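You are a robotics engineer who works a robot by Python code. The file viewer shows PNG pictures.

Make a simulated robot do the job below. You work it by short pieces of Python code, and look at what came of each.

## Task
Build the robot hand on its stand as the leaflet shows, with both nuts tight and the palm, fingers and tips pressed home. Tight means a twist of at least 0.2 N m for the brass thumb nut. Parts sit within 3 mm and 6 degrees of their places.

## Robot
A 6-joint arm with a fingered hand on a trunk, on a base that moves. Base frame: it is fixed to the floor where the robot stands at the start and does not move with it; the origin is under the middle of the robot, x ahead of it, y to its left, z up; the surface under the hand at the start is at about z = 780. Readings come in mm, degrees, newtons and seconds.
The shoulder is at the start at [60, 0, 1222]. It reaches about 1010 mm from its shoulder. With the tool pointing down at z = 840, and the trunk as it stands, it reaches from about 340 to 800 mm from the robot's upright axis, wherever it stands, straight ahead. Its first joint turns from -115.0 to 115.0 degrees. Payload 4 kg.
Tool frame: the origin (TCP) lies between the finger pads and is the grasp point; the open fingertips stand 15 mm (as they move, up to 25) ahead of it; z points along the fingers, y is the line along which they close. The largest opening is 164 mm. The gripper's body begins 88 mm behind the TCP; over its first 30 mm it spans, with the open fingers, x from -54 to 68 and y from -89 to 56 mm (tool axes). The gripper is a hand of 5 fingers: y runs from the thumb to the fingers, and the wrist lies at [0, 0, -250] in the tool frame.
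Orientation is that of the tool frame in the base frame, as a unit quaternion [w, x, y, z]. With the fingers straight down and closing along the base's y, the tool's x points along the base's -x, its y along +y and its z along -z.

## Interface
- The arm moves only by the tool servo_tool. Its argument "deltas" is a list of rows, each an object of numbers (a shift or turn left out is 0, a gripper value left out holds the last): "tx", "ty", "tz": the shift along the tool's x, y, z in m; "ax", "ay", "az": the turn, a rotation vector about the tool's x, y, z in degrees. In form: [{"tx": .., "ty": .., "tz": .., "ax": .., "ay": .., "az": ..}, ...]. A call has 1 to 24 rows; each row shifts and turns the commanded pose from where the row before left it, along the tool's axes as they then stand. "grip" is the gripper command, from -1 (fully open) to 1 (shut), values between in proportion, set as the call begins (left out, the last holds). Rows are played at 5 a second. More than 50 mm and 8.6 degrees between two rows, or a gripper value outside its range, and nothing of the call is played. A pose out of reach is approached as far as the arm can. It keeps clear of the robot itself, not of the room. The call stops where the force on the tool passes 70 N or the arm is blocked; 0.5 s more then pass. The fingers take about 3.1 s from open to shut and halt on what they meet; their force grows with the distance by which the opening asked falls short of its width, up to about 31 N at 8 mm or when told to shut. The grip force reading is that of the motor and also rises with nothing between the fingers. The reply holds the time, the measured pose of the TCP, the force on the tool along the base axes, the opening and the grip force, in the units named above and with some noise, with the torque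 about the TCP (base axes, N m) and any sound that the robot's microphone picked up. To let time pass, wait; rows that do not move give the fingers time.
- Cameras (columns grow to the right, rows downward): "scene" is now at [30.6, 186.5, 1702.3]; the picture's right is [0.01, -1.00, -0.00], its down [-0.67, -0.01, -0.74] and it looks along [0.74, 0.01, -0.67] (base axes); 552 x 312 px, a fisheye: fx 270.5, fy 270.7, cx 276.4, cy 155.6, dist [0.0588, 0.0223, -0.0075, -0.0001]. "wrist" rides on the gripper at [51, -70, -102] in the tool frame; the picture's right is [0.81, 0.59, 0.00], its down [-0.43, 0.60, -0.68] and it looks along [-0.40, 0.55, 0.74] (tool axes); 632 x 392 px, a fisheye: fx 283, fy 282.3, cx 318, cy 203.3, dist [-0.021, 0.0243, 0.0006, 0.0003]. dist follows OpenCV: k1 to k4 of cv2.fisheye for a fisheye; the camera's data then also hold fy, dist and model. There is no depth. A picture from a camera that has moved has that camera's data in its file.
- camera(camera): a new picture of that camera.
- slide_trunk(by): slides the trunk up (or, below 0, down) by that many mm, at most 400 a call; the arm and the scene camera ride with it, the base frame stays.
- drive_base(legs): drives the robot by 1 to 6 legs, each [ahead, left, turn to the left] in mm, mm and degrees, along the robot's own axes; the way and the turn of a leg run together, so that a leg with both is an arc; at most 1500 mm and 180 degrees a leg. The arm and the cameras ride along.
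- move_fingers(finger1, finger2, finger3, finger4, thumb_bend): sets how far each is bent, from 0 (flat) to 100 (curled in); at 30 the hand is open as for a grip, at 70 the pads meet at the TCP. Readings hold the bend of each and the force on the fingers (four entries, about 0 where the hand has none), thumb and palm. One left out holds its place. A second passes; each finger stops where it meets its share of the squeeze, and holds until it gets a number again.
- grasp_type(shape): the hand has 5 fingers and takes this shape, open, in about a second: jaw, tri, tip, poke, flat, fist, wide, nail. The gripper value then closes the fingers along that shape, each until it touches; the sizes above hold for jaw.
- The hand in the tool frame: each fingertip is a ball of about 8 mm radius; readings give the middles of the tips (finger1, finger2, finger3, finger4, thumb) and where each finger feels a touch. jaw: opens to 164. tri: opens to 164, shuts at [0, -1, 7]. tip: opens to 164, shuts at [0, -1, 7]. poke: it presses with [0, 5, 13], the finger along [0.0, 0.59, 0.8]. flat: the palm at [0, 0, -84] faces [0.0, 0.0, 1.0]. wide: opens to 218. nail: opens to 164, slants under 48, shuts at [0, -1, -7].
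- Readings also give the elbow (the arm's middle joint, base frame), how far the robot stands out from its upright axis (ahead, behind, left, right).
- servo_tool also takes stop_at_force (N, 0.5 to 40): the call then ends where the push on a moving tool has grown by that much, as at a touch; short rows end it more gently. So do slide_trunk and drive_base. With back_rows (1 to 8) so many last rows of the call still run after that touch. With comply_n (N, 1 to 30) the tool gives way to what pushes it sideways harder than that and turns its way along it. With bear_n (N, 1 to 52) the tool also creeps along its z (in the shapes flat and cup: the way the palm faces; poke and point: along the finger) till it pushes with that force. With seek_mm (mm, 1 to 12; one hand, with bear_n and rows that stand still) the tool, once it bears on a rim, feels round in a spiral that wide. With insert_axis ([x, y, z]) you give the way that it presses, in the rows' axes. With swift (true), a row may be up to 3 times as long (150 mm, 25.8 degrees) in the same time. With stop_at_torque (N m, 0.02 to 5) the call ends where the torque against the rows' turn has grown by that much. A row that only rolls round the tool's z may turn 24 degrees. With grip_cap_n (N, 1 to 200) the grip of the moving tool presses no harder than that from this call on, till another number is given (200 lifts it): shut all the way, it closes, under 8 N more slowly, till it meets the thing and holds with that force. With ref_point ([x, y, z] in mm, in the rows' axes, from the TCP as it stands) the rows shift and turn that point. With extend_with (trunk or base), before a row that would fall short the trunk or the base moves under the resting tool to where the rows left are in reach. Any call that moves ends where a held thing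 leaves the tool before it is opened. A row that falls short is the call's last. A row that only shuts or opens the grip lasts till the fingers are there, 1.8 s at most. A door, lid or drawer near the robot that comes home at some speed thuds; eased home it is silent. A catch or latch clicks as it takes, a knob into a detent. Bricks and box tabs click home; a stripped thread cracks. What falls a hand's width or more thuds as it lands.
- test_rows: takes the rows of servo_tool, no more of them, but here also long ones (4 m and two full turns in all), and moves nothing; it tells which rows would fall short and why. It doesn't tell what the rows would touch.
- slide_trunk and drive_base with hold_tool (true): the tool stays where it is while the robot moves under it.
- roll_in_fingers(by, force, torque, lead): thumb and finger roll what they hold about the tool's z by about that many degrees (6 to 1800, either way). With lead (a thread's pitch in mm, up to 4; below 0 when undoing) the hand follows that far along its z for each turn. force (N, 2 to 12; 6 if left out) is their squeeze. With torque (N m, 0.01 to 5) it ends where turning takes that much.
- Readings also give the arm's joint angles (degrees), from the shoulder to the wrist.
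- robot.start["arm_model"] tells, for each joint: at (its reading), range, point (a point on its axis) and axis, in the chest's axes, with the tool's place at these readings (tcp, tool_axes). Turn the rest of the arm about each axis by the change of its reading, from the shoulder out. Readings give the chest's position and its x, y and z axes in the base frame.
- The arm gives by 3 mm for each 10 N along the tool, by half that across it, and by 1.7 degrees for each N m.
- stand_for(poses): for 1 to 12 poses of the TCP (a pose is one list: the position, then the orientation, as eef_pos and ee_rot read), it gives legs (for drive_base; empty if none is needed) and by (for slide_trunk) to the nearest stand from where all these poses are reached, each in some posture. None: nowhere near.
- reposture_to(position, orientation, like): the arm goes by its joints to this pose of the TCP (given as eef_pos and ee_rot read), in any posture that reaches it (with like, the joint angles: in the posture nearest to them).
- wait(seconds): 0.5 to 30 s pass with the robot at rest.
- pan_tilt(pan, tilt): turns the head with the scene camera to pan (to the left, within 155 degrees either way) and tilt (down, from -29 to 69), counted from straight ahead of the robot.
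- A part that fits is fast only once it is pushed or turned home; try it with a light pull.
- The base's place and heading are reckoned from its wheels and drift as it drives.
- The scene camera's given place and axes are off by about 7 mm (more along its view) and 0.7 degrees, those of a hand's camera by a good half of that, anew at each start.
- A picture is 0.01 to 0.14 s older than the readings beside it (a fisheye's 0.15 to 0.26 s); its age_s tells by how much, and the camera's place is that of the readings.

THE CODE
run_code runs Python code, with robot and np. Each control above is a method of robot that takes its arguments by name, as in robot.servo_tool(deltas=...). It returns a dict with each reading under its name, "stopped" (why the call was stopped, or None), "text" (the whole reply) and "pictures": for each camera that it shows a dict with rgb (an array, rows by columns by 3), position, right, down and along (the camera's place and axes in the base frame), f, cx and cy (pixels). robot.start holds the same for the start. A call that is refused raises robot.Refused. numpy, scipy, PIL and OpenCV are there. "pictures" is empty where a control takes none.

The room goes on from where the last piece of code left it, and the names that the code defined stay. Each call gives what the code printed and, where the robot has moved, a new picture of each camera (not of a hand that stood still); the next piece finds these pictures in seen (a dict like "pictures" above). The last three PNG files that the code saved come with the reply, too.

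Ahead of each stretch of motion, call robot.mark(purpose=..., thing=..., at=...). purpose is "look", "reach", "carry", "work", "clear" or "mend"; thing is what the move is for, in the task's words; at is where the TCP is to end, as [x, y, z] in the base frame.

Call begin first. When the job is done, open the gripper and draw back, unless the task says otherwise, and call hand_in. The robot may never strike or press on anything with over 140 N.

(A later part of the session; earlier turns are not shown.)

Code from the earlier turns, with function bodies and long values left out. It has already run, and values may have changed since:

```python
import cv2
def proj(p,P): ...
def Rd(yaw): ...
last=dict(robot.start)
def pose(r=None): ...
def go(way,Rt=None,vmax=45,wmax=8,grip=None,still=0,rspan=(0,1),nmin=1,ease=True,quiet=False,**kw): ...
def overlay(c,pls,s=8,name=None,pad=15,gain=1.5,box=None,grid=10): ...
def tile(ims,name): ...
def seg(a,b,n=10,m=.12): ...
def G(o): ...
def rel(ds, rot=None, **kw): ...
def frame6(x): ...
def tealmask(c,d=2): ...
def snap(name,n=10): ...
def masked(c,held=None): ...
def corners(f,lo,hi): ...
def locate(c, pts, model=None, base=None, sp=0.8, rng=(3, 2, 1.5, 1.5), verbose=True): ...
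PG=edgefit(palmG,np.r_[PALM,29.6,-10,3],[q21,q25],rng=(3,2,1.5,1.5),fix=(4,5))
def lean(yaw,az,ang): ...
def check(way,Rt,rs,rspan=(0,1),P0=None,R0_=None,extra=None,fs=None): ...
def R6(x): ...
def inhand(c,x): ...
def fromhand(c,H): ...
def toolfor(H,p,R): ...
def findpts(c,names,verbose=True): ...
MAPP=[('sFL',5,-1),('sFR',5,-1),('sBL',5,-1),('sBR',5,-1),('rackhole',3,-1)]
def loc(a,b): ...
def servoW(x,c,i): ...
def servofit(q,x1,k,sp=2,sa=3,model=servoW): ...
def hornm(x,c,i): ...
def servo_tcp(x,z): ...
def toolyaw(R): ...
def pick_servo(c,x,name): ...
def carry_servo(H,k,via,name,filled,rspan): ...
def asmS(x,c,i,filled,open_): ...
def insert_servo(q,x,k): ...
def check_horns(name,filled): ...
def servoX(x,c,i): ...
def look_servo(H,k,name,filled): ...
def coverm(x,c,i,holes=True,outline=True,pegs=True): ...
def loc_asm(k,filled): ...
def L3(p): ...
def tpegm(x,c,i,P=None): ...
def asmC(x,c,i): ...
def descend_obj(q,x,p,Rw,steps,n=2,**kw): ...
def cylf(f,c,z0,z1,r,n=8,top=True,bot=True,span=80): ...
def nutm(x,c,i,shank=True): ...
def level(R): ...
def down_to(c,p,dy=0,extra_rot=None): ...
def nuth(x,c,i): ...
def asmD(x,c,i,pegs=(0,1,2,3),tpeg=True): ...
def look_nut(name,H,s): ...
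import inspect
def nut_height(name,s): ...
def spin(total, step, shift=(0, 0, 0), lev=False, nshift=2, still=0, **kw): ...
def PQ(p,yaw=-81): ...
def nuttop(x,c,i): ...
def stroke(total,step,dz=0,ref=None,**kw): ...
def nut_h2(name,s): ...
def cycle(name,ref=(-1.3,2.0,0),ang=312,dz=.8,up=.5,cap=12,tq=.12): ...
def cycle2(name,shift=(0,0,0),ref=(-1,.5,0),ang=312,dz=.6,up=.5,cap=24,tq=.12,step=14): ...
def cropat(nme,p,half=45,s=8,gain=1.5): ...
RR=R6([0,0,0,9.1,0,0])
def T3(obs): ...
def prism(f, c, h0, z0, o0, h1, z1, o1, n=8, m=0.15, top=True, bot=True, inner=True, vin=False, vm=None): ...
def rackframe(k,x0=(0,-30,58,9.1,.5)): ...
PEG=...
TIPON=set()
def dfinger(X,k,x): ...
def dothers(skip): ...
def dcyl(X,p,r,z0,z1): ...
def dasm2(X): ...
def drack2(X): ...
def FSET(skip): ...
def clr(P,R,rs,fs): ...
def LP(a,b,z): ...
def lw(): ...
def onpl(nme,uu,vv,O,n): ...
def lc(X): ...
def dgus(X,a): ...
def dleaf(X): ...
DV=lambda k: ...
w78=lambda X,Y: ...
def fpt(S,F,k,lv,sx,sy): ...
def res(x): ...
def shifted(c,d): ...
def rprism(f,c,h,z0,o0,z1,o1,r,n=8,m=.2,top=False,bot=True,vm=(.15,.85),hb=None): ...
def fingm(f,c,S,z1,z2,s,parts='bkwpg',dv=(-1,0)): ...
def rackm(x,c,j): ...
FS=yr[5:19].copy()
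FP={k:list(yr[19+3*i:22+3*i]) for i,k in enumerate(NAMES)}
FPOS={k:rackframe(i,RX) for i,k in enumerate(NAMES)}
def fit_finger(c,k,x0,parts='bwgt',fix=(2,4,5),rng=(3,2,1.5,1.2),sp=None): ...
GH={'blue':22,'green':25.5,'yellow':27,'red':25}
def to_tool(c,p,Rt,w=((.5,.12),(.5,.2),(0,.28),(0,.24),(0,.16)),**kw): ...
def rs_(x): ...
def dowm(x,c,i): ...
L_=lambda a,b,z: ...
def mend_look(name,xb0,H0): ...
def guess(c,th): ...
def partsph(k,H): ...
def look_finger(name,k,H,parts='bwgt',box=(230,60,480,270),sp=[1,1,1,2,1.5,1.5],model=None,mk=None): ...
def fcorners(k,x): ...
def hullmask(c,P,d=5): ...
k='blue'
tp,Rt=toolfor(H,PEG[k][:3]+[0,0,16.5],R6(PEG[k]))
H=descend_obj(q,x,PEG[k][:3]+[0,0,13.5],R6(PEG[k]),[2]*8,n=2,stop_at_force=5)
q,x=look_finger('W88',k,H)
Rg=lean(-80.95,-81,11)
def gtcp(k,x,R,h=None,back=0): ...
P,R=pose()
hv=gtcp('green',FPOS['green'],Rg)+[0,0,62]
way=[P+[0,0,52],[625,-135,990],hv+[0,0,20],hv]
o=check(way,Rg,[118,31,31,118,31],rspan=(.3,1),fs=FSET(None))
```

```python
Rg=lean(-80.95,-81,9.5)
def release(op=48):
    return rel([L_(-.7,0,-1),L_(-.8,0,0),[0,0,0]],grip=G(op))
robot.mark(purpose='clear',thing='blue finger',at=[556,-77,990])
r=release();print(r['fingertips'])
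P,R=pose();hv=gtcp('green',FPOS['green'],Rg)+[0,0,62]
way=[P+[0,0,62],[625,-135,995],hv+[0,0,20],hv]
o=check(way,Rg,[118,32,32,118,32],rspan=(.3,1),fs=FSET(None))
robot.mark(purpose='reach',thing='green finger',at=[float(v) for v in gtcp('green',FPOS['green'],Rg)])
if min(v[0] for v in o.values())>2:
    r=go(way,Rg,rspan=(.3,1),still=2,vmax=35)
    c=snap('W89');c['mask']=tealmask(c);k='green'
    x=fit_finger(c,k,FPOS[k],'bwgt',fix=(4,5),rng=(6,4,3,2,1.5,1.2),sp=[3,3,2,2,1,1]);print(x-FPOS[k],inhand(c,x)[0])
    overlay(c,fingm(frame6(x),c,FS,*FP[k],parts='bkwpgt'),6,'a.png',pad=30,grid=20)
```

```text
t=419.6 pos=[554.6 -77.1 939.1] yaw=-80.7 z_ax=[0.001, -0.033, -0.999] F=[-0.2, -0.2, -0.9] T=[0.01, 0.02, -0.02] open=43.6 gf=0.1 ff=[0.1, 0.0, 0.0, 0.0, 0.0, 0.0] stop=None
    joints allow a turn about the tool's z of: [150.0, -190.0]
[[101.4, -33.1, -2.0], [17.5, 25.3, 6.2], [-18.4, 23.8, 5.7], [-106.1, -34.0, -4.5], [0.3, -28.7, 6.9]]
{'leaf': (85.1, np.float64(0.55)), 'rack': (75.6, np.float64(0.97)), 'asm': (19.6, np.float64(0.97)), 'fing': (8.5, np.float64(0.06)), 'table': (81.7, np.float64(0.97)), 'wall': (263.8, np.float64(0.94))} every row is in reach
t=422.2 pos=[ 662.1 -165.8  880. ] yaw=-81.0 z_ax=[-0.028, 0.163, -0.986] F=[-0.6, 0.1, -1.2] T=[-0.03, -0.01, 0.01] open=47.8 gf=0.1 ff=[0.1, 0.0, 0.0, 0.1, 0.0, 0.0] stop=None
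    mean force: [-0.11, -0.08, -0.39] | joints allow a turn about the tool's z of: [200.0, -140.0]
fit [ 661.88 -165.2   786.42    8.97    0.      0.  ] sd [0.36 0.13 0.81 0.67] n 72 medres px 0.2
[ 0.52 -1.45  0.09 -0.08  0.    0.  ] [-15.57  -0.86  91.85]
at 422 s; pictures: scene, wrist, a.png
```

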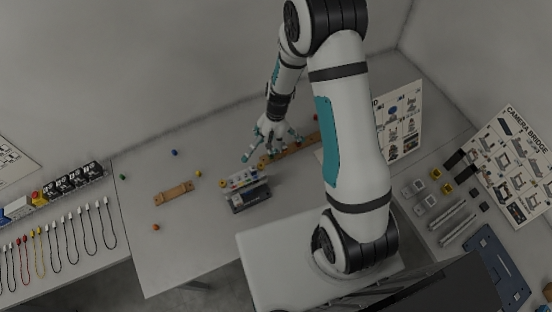

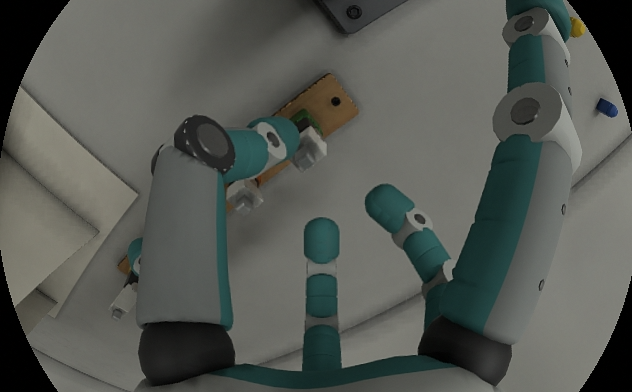

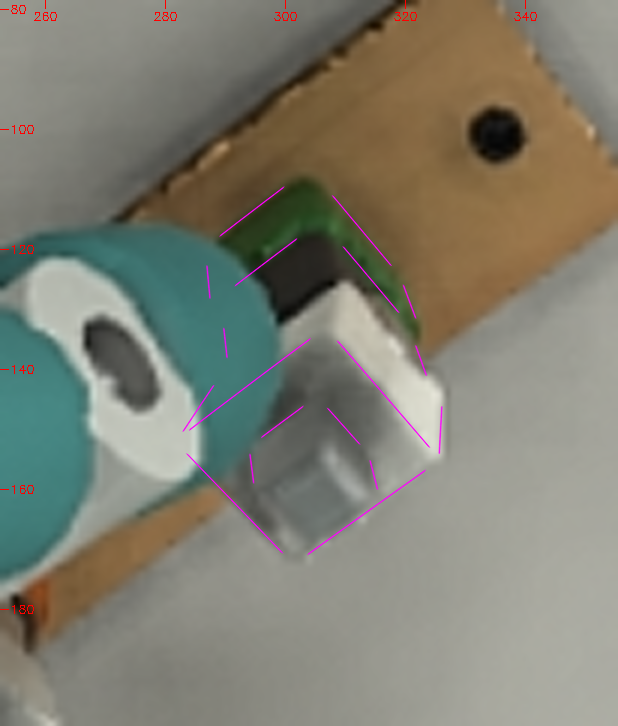

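```python
def pick_finger(k,c,x,Rt,name,to,h=None,cap=14):
    tg=gtcp(k,x,Rt,h)
    r=to_tool(c,tg,Rt,w=((.5,.08),(.5,.17),(0,.25),(0,.24),(0,.17),(0,.09),(0,0)),stop_at_force=None) if False else to_tool(c,tg,Rt,w=((.5,.08),(.5,.17),(0,.25),(0,.24),(0,.17),(0,.09),(0,0)))
    c=snap(name+'a');c['mask']=tealmask(c)
    x=fit_finger(c,k,x,'bwgt',fix=(4,5),rng=(5,3,2,1.5,1.2),sp=[2,2,2,2,1,1]);d=gtcp(k,x,c['tool'][1],h)-c['tool'][0];print('left to go',d)
    a=overlay(c,fingm(frame6(x),c,FS,*FP[k],parts='bkwpgt',dv=DV(k)),5,None,box=(240,120,400,300),grid=20,gain=1.8)
    if np.abs(d).max()>4: tile([a],'a.png');return None
    r=rel([d*[1,1,.7]]+[[0,0,0]]*4,grip=1,grip_cap_n=cap)
    Hn=(c['tool'][1].T@(x[:3]-c['tool'][0]-d),inhand(c,x)[1])
    robot.mark(purpose='carry',thing=k+' finger' if k!='orange' else 'thumb',at=[float(v) for v in to])
    r=rel([[0,0,3],[0,0,6],[0,0,8],[0,0,8],[0,0,3],[0,0,0]]);print(r['fingertips'])
    c=snap(name+'b');c['mask']=tealmask(c)
    x=fit_finger(c,k,fromhand(c,Hn),'bwgt',fix=(),rng=(5,3,2,1.5,1.2),sp=[2,2,2,3,3,3]);H=inhand(c,x);print('in hand',H[0])
    tile([a,overlay(c,fingm(frame6(x),c,FS,*FP[k],parts='bkwpgt',dv=DV(k)),5,None,box=(240,120,400,300),grid=20,gain=1.8)],'a.png')
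    return H
H=pick_finger('green',c,x,Rg,'W90',gtcp('green',PEG['green'],Rg))
```

```text
t=423.9 pos=[ 661.1 -166.6  818.3] yaw=-81.0 z_ax=[-0.028, 0.163, -0.986] F=[0.1, 0.0, 0.0] T=[0.01, -0.02, 0.01] open=47.8 gf=0.0 ff=[0.0, 0.0, 0.0, 0.1, 0.0, 0.0] stop=None
    joints allow a turn about the tool's z of: [200.0, -140.0]
fit [ 660.3  -165.08  786.67    7.34    0.      0.  ] sd [0.36 0.1  0.52 0.75] n 87 medres px 0.37
left to go [-1.25 -0.29  1.02]
t=425.4 pos=[ 661.2 -165.3  819.6] yaw=-81.0 z_ax=[-0.027, 0.162, -0.986] F=[0.7, -0.2, -0.2] T=[0.0, -0.01, -0.02] open=17.7 gf=12.0 ff=[0.0, 0.9, 1.6, 0.1, 1.5, 0.1] stop=None
    mean force: [-0.22, -0.15, 0.39] | touch: [-, [8.2, 9.9, 5.7], [-8.5, 9.7, 8.0], -, [0.4, -10.5, 7.5]] | joints allow a turn about the tool's z of: [200.0, -140.0]
t=427.0 pos=[ 660.2 -166.7  847.5] yaw=-80.5 z_ax=[-0.03, 0.162, -0.986] F=[-0.7, 0.8, -0.3] T=[-0.03, -0.03, 0.03] open=20.0 gf=9.7 ff=[0.0, 4.7, 5.9, 0.0, 9.3, 0.0] stop=None
    touch: [-, [8.4, 9.8, 4.4], [-9.3, 10.5, 6.7], -, [0.6, -10.0, 6.2]] | joints allow a turn about the tool's z of: [200.0, -140.0]
[[90.0, -29.2, 4.0], [10.8, 14.8, 6.3], [-11.4, 14.8, 6.2], [-99.5, -32.3, 1.0], [-0.5, -15.0, 6.1]]
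fit [ 660.26 -165.55  814.97    8.7     0.82   -0.2 ] sd [0.47 0.12 0.6  0.85 0.19 0.45] n 80 medres px 0.21
in hand [-4.44  0.39 31.68]
at 427 s; pictures: scene, wrist, a.png
```

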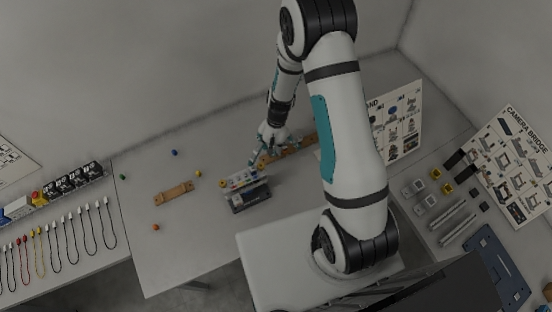

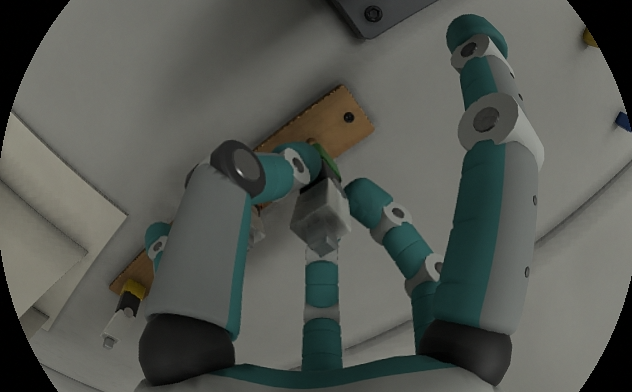

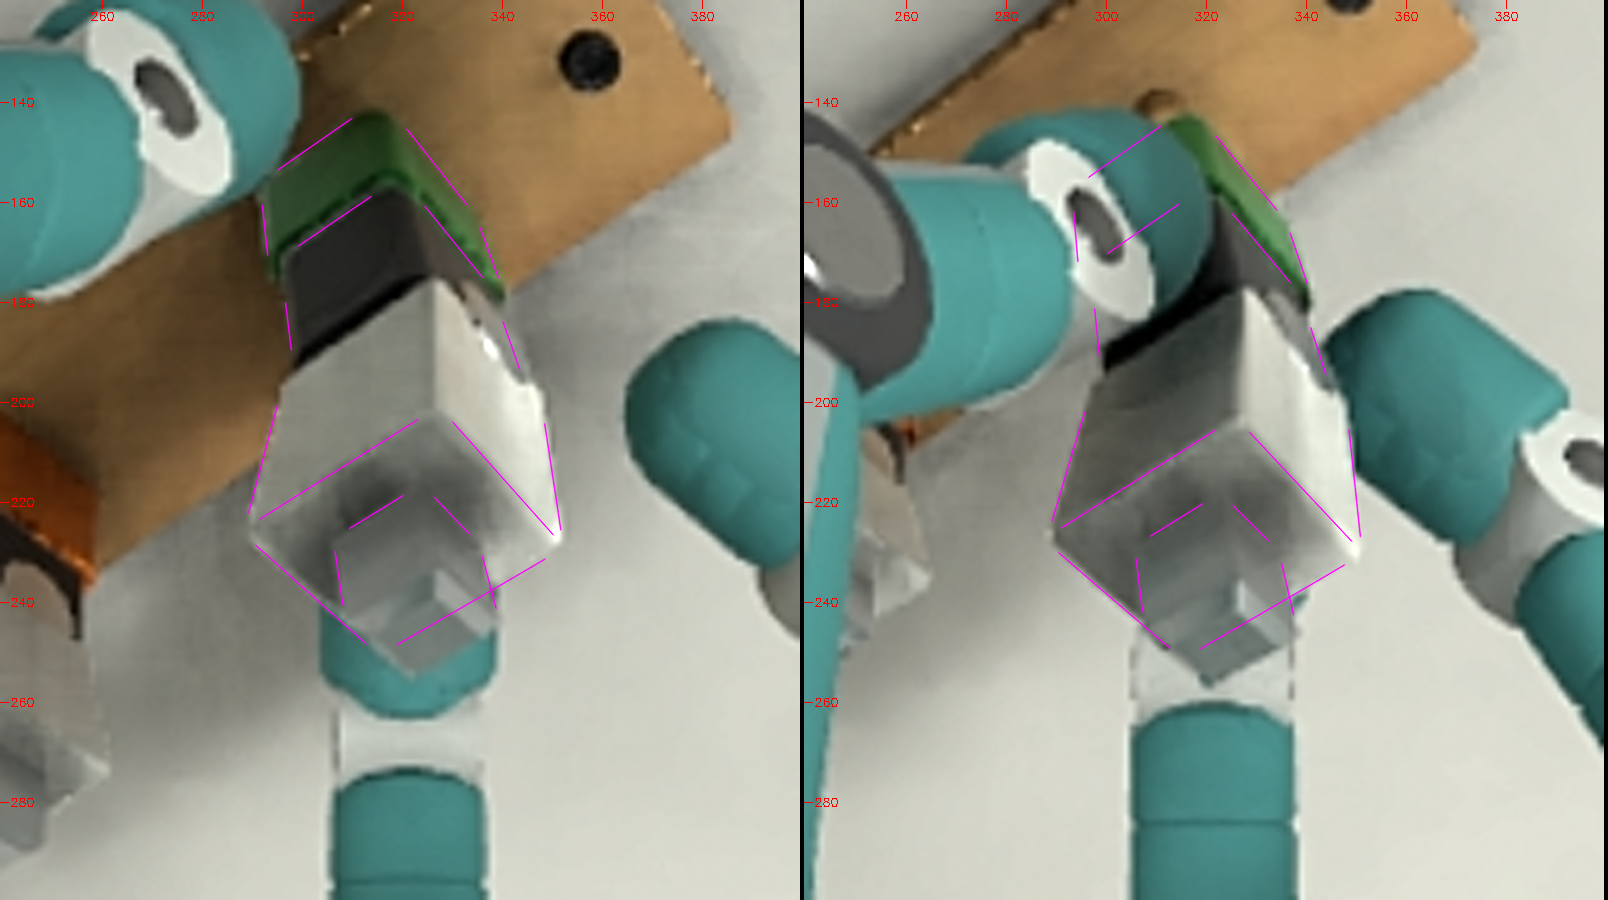

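```python
def carry_finger(k,H,pre,name,up=16,**kw):
    tp,Rt=toolfor(H,PEG[k][:3]+[0,0,up]+L_(1,-1,-2),R6(PEG[k]))
    way=[np.array(p,float) for p in pre]+[tp+[0,0,kw.get('over',55)],tp]
    fs=FSET(k);o=check(way,Rt,[90,18,18,90,15],extra=partsph(k,H),fs=fs)
    # the same without the last straight drop
    o2=check(way[:-1]+[tp+[0,0,25]],Rt,[90,18,18,90,15],fs=fs)
    if min(v[0] for v in o.values())>-1.5 and min(v[0] for v in o2.values())>0:
        r=go(way,Rt,still=3,vmax=40);print(r['fingertips'])
        return look_finger(name,k,H)
    print('not moved');return None,None
k='green';q,x=carry_finger(k,H,[[668,-168,950],[610,-80,1030]],'W91',over=62)
```

```text
{'leaf': (80.7, np.float64(0.0)), 'rack': (31.4, np.float64(0.0)), 'asm': (-1.4, np.float64(0.98)), 'fing': (0.8, np.float64(0.98)), 'table': (37.9, np.float64(0.0)), 'wall': (264.9, np.float64(0.19))} every row is in reach
{'leaf': (80.8, np.float64(0.0)), 'rack': (39.7, np.float64(0.0)), 'asm': (29.6, np.float64(0.12)), 'fing': (12.9, np.float64(0.98)), 'table': (45.1, np.float64(0.0)), 'wall': (264.9, np.float64(0.2))} every row is in reach
t=429.9 pos=[552.1 -52.  956.8] yaw=-80.4 z_ax=[-0.031, 0.146, -0.989] F=[0.1, -0.1, -0.3] T=[0.0, 0.0, 0.03] open=20.0 gf=10.1 ff=[0.0, 4.7, 5.4, 0.0, 8.9, 0.0] stop=None
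    mean force: [0.14, -0.11, -0.81] | touch: [-, [7.7, 9.8, 4.3], [-8.5, 8.6, 6.7], -, [0.5, -10.0, 5.4]] | joints allow a turn about the tool's z of: [180.0, -160.0]
[[89.6, -29.2, 5.0], [11.4, 13.7, 6.5], [-11.4, 14.8, 6.2], [-99.5, -32.3, 1.0], [0.3, -15.6, 6.3]]
fit [ 0.59  1.01  1.79  0.06  0.   -0.  ] sd [0.18 0.32 0.38 0.1  0.04 0.04] n 156 medres px 0.19
fit [552.49 -50.56 926.31   9.06  -0.3   -0.03] sd [0.39 0.11 0.45 0.59 0.17 0.34] n 71 medres px 0.13
in hand [-4.11 -0.24 31.38] part - peg (local) [ 0.64  1.57 15.71] angles [ 0.01 -0.3  -0.03]
at 430 s; pictures: scene, wrist, a.png
```

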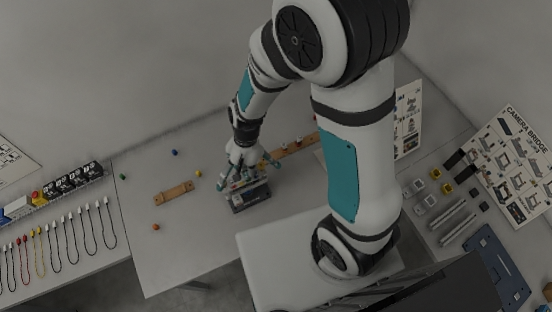

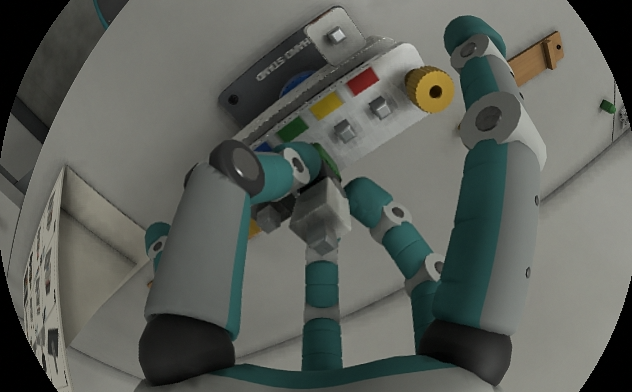

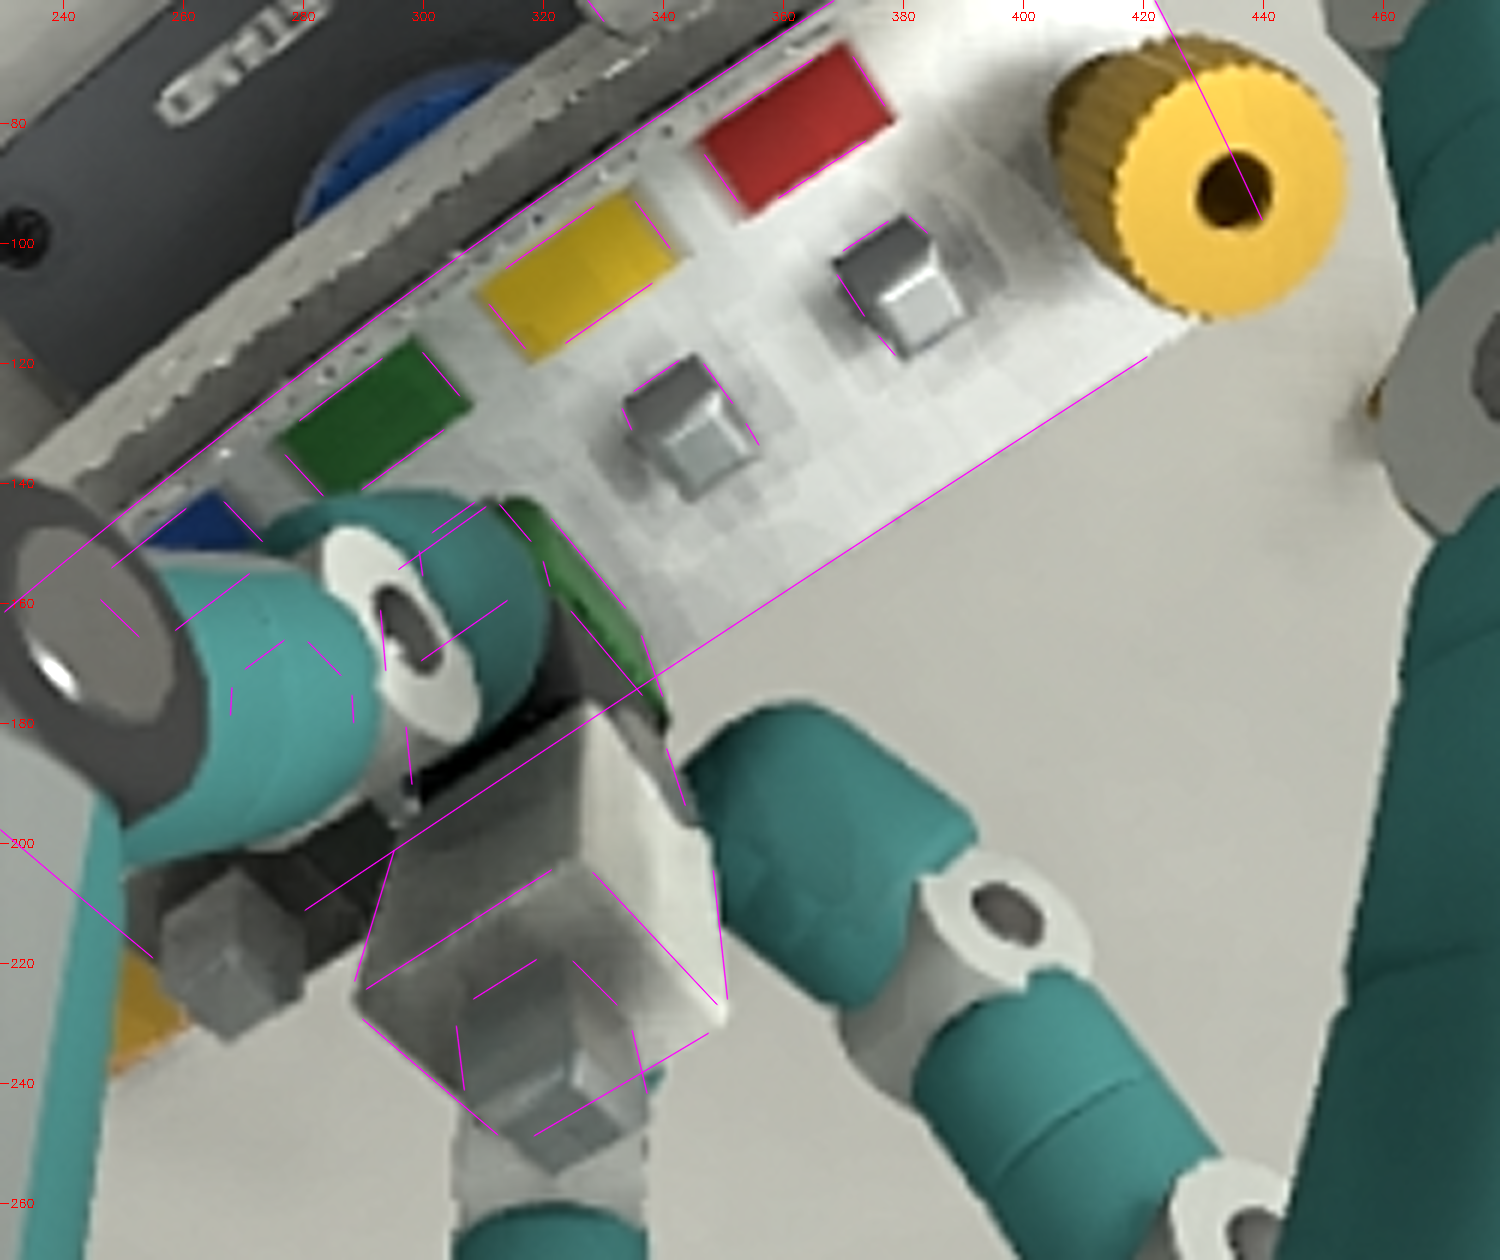

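```python
H=descend_obj(q,x,PEG[k][:3]+[0,0,13.],R6(PEG[k]),[2]*8,n=2,stop_at_force=6);print(last['fingertips'])
q,x=look_finger('W92',k,H)
```

```text
t=432.6 pos=[552.4 -53.9 941.8] yaw=-80.3 z_ax=[-0.033, 0.153, -0.988] F=[-2.4, 0.6, 0.2] T=[-0.04, 0.0, 0.02] open=19.3 gf=13.6 ff=[0.1, 6.8, 7.5, 0.0, 14.3, 0.1] stop=stopped in row 10: the force on the tool changed by as much as was asked; the commanded pose now lies on the row's line, as far along as the tool got
    touch: [-, [8.7, 10.2, 6.6], [-9.2, 9.8, 5.8], -, [-0.1, -11.0, 6.3]] | joints allow a turn about the tool's z of: [180.0, -160.0] | heard: snap | stopped in row 10: the force on the tool changed by as much as was asked; the commanded pose now lies on the row's line, as far along as the tool got
went 15.0
[[89.6, -29.2, 5.0], [11.4, 13.7, 6.5], [-10.8, 13.7, 5.6], [-99.5, -32.3, 1.0], [0.3, -15.6, 6.3]]
fit [-0.27  0.95  1.48  0.    0.02 -0.01] sd [0.22 0.15 0.36 0.04 0.07 0.04] n 145 medres px 0.25
fit [551.95 -51.95 911.1    9.26  -0.32   0.17] sd [0.4  0.11 0.41 0.67 0.16 0.35] n 71 medres px 0.14
in hand [-4.4  -0.52 31.4 ] part - peg (local) [-0.12  0.29  0.5 ] angles [ 0.21 -0.32  0.17]
at 433 s; pictures: scene, wrist, a.png
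```

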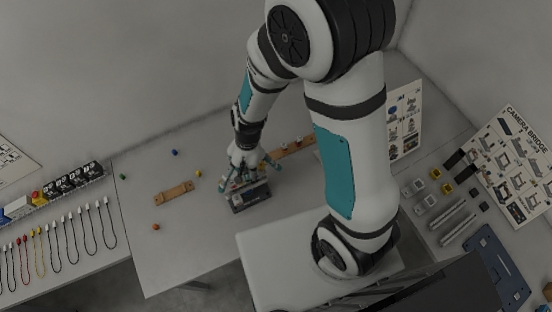

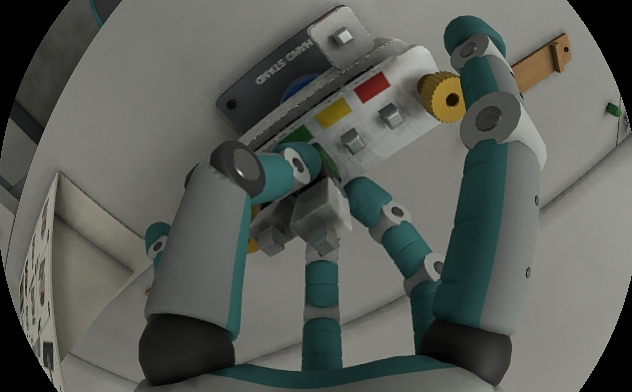

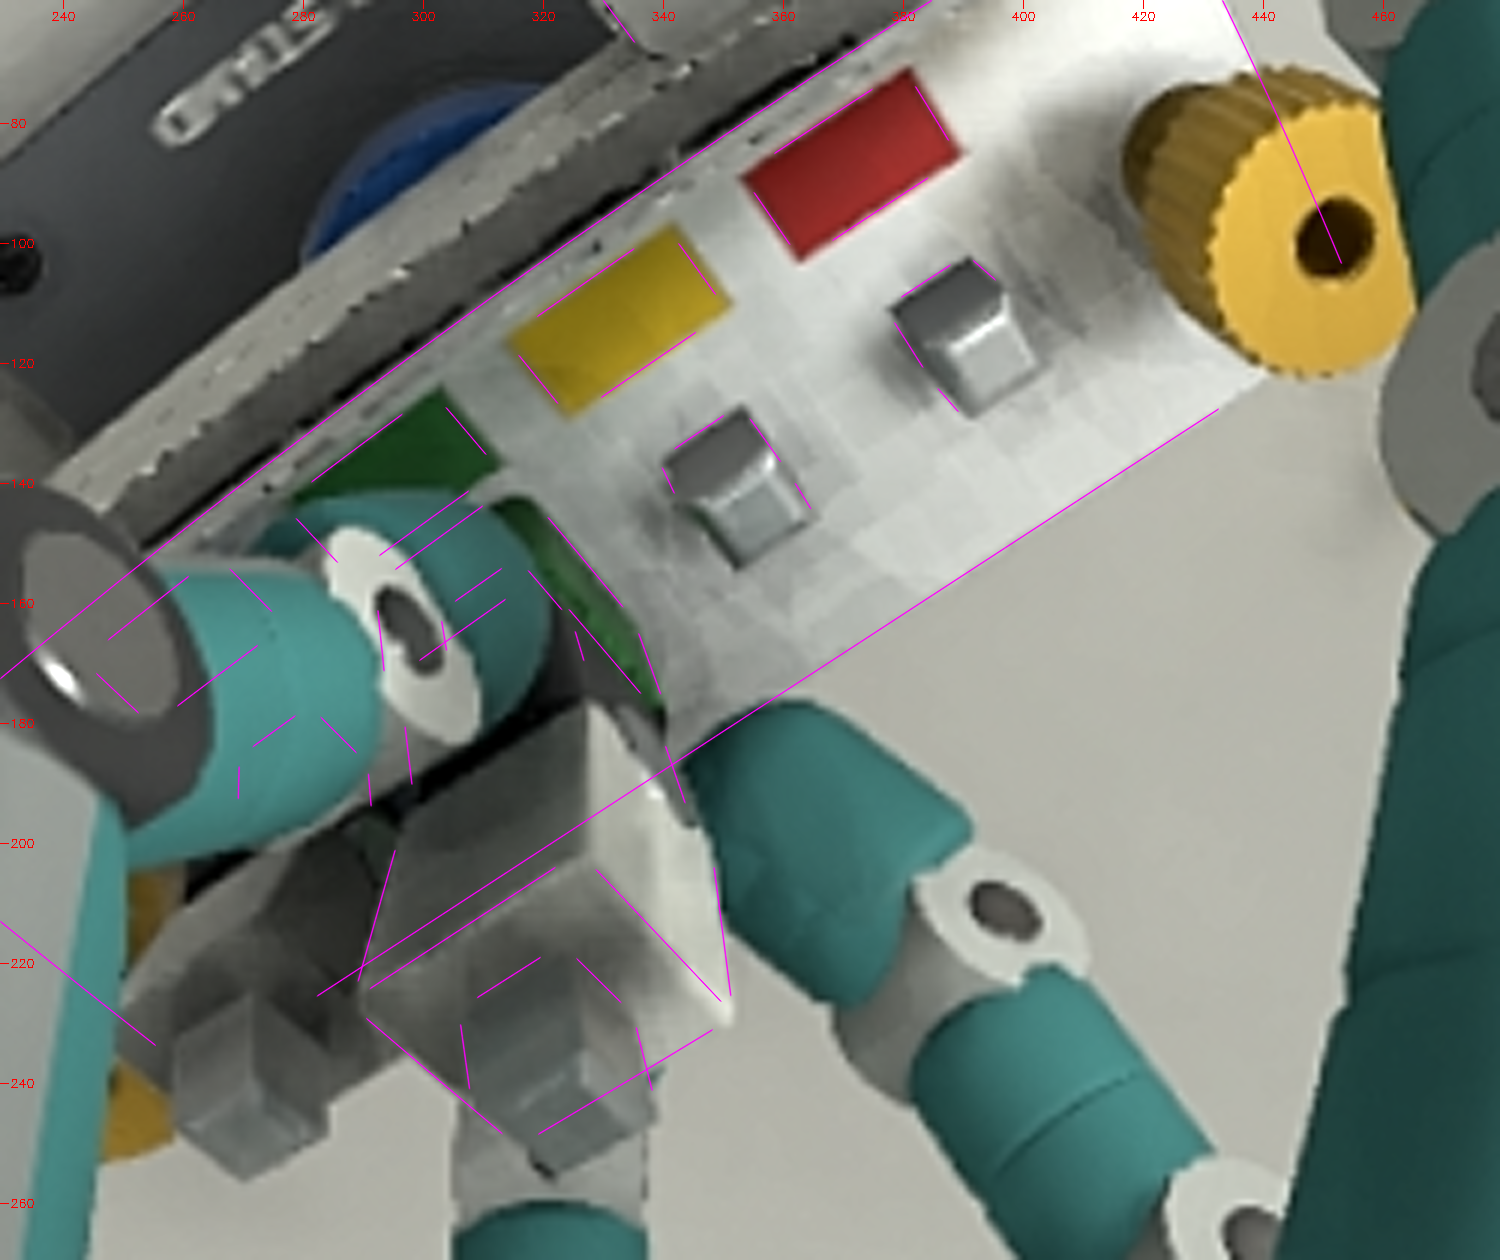

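```python
FPOS['green']=PEG['green'].copy();R0w=Rd(-80.95)
def release(op=48):
    return rel([L_(-.6,0,0),L_(-.6,0,0),[0,0,0]],grip=G(op))
robot.mark(purpose='clear',thing='green finger',at=[551,-54,1005])
r=release();k='yellow'
P,R=pose();hv=gtcp(k,FPOS[k],R0w)+[0,0,66]
way=[P+[0,0,75],[660,-170,1010],[735,-340,935],hv+[8,0,8],hv]
o=check(way,R0w,[118,32,32,118,32],rspan=(.15,.7),fs=FSET(None))
robot.mark(purpose='reach',thing='yellow finger',at=[float(v) for v in gtcp(k,FPOS[k],R0w)])
if min(v[0] for v in o.values())>2:
    r=go(way,R0w,rspan=(.15,.7),still=2,vmax=40)
    c=snap('W93');c['mask']=tealmask(c)
    x=fit_finger(c,k,FPOS[k],'bwgt',fix=(4,5),rng=(6,4,3,2,1.5,1.2),sp=[3,3,2,2,1,1]);print(x-FPOS[k],inhand(c,x)[0])
    overlay(c,fingm(frame6(x),c,FS,*FP[k],parts='bkwpgt')+[seg(LP(84,187,783),LP(84,125,990),20,0)],4,'a.png',box=(100,20,400,260),grid=20,gain=1.8)
```

```text
t=434.6 pos=[550.9 -54.9 941.4] yaw=-80.3 z_ax=[-0.033, 0.153, -0.988] F=[0.6, 0.5, 0.5] T=[0.06, 0.04, 0.01] open=49.3 gf=0.1 ff=[0.0, 0.0, 0.1, 0.0, 0.0, 0.1] stop=None
    joints allow a turn about the tool's z of: [180.0, -160.0]
{'leaf': (22.0, np.float64(0.98)), 'rack': (84.2, np.float64(0.98)), 'asm': (44.4, np.float64(0.08)), 'fing': (6.8, np.float64(0.0)), 'table': (90.3, np.float64(0.98)), 'wall': (224.3, np.float64(0.8))} every row is in reach
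t=438.5 pos=[ 700.1 -400.8  884.9] yaw=-81.2 z_ax=[0.001, 0.002, -1.0] F=[0.0, -0.2, -0.2] T=[-0.01, 0.04, 0.01] open=49.1 gf=0.0 ff=[0.0, 0.0, 0.0, 0.0, 0.0, 0.1] stop=None
    mean force: [0.3, -0.21, 0.33] | joints allow a turn about the tool's z of: [200.0, -140.0]
fit [ 699.74 -403.44  786.08    8.24    0.      0.  ] sd [0.35 0.19 0.73 0.82] n 82 medres px 0.15
[ 0.68 -3.07 -0.25 -0.81  0.    0.  ] [-2.56 -0.45 98.47]
at 439 s; pictures: scene, wrist, a.png
```

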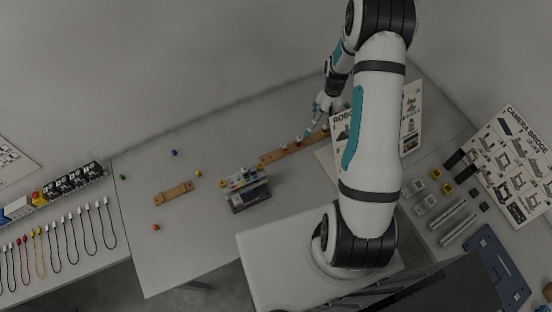

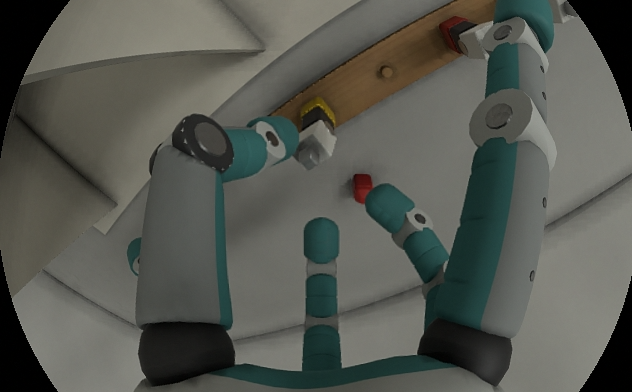

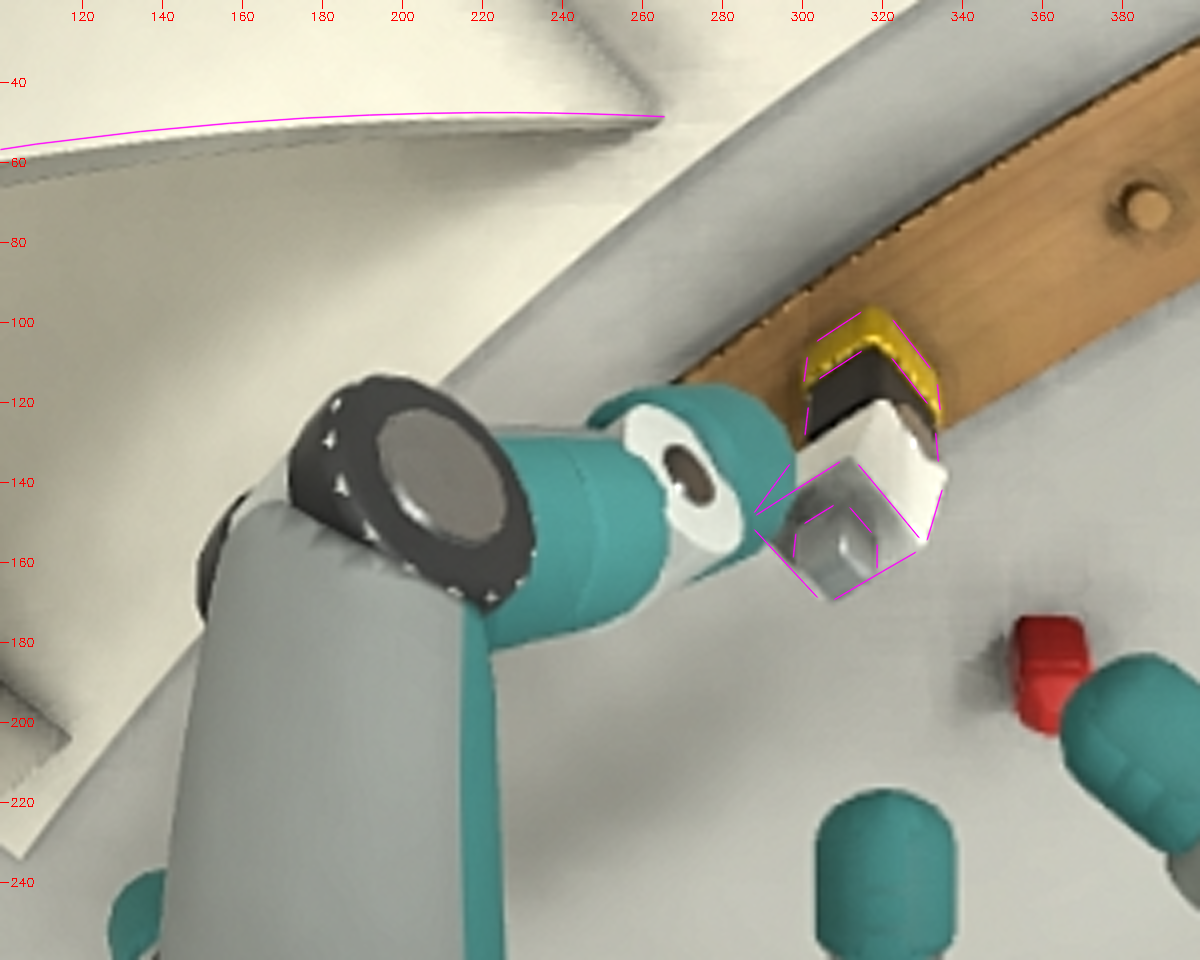

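```python
src_=inspect.getsource(pick_finger).replace("+[[0,0,0]]*4,grip=1","+[[0,0,0]]*6,grip=1");exec(src_)
GH['yellow']=28.5
H=pick_finger('yellow',c,x,Rd(-81.3),'W94',gtcp('yellow',PEG['yellow'],R0w))
```

```text
t=440.2 pos=[ 700.7 -403.2  822.1] yaw=-81.2 z_ax=[0.001, 0.002, -1.0] F=[-0.7, -0.2, -0.4] T=[0.01, -0.03, 0.02] open=49.1 gf=0.1 ff=[0.0, 0.0, 0.0, 0.1, 0.1, 0.0] stop=None
    joints allow a turn about the tool's z of: [200.0, -140.0]
fit [ 699.99 -401.6   786.65    7.95    0.      0.  ] sd [0.27 0.14 0.34 0.77] n 84 medres px 0.35
left to go [-0.52  1.68  0.35]
t=442.1 pos=[ 699.4 -401.3  820.7] yaw=-81.2 z_ax=[0.001, 0.002, -1.0] F=[-0.8, -0.4, -0.1] T=[0.0, 0.01, -0.03] open=17.8 gf=9.8 ff=[0.0, 5.1, 6.9, 0.0, 10.3, 0.1] stop=None
    mean force: [0.21, -0.28, 0.16] | touch: [-, [9.2, 9.8, 6.2], [-7.6, 10.3, 6.7], -, [-0.6, -10.1, 7.2]] | joints allow a turn about the tool's z of: [200.0, -140.0]
t=443.6 pos=[ 700.4 -401.1  849.1] yaw=-81.2 z_ax=[0.001, 0.002, -1.0] F=[0.4, -0.2, 0.1] T=[-0.02, 0.02, -0.02] open=18.8 gf=14.0 ff=[0.0, 6.2, 7.9, 0.0, 12.6, 0.0] stop=None
    touch: [-, [10.1, 9.8, 6.6], [-5.2, 9.5, 7.2], -, [0.2, -10.6, 6.4]] | joints allow a turn about the tool's z of: [200.0, -140.0]
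[[98.5, -31.7, 1.2], [11.2, 15.3, 6.5], [-9.5, 14.0, 6.4], [-90.9, -29.9, 3.3], [-0.3, -16.4, 5.6]]
fit [ 700.32 -399.23  813.5    10.62    1.18    0.52] sd [0.32 0.15 0.45 0.99 0.25 0.28] n 83 medres px 0.23
in hand [ 1.38 -0.23 35.34]
at 444 s; pictures: scene, wrist, a.png
```

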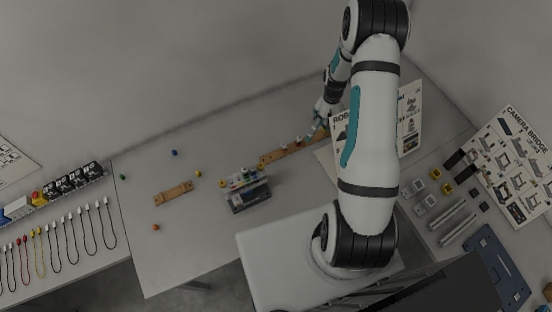

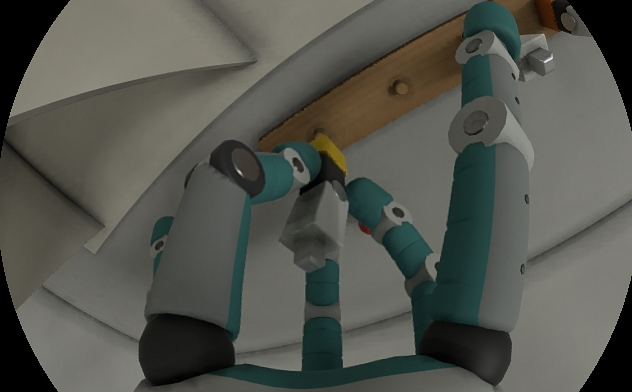

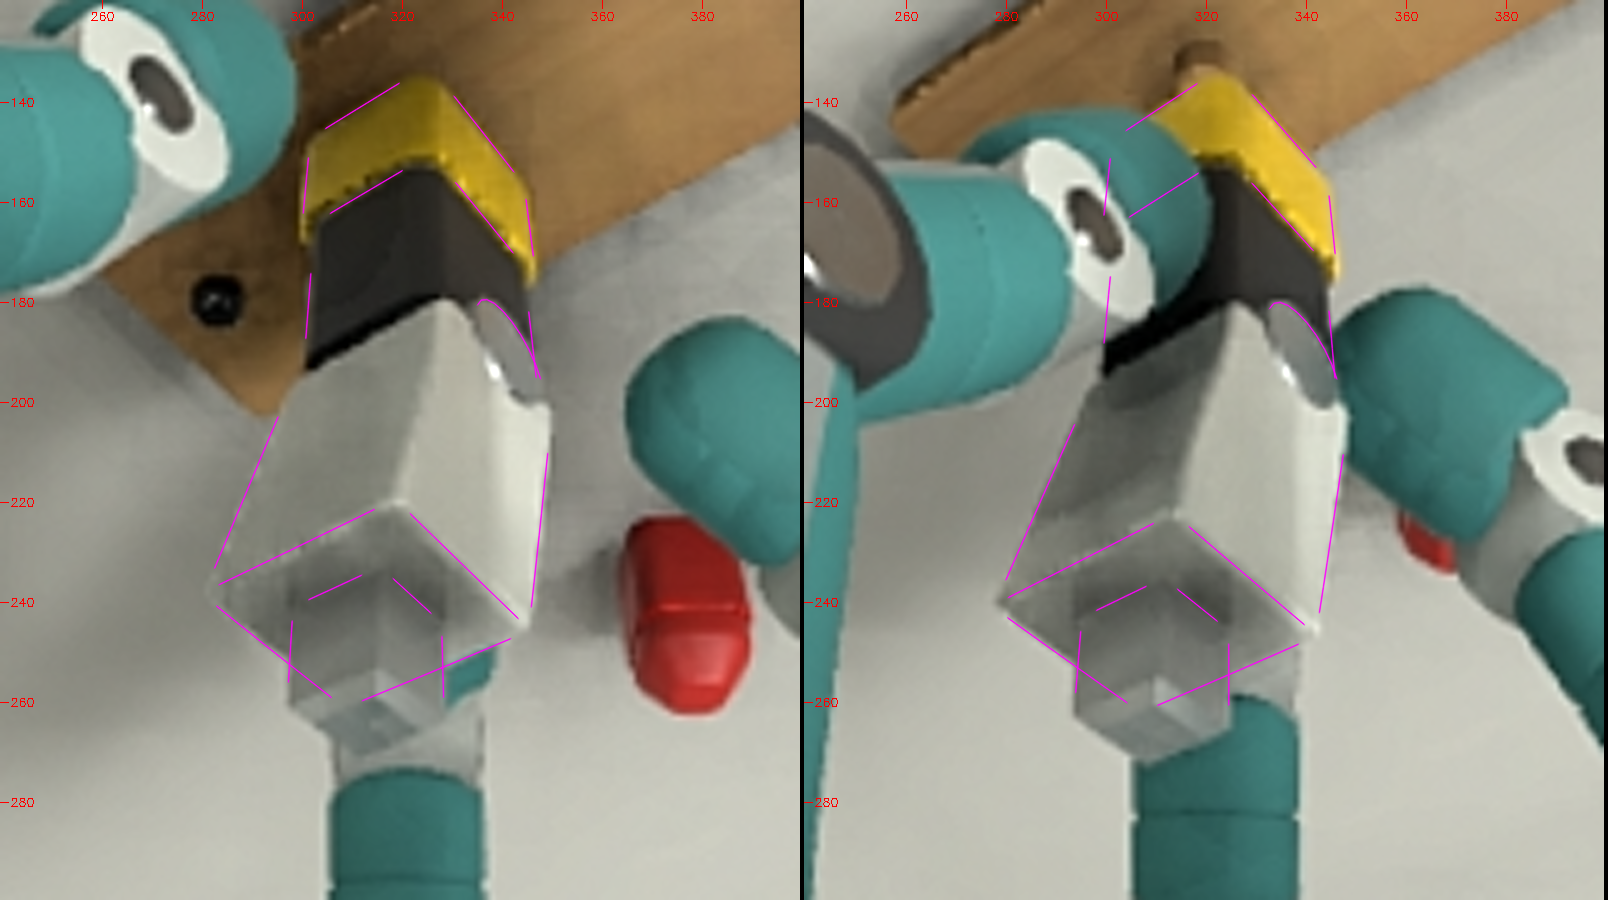

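```python
k='yellow';q,x=carry_finger(k,H,[[728,-385,905],[700,-230,975],[600,-40,1035]],'W95',over=62)
```

```text
{'leaf': (29.5, np.float64(0.0)), 'rack': (28.7, np.float64(0.0)), 'asm': (-1.4, np.float64(0.99)), 'fing': (0.1, np.float64(0.99)), 'table': (35.2, np.float64(0.0)), 'wall': (238.0, np.float64(0.14))} every row is in reach
{'leaf': (29.5, np.float64(0.0)), 'rack': (53.2, np.float64(0.0)), 'asm': (38.9, np.float64(0.99)), 'fing': (6.8, np.float64(0.99)), 'table': (59.4, np.float64(0.0)), 'wall': (238.0, np.float64(0.15))} every row is in reach
t=448.1 pos=[547.9 -27.6 959.7] yaw=-82.7 z_ax=[0.009, -0.026, -1.0] F=[0.0, 0.2, -1.0] T=[-0.02, 0.0, 0.01] open=18.6 gf=13.7 ff=[0.1, 6.1, 7.6, 0.1, 13.1, 0.0] stop=None
    mean force: [0.01, 0.29, -0.19] | touch: [-, [10.1, 8.7, 5.9], [-6.1, 9.3, 7.0], -, [0.5, -11.2, 5.9]] | joints allow a turn about the tool's z of: [140.0, -190.0]
[[98.5, -31.7, 1.2], [11.4, 14.1, 6.1], [-10.5, 13.6, 6.7], [-88.6, -29.3, 4.9], [-0.3, -16.4, 5.6]]
fit [-0.06 -0.07  0.96  0.07  0.01 -0.02] sd [0.21 0.24 0.32 0.07 0.05 0.06] n 123 medres px 0.22
fit [547.98 -26.56 925.31   9.11  -0.77  -0.55] sd [0.26 0.15 0.42 0.76 0.23 0.21] n 86 medres px 0.22
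in hand [ 1.55 -0.22 34.88] part - peg (local) [-0.06  0.99 14.71] angles [ 0.06 -0.77 -0.55]
at 448 s; pictures: scene, wrist, a.png
```

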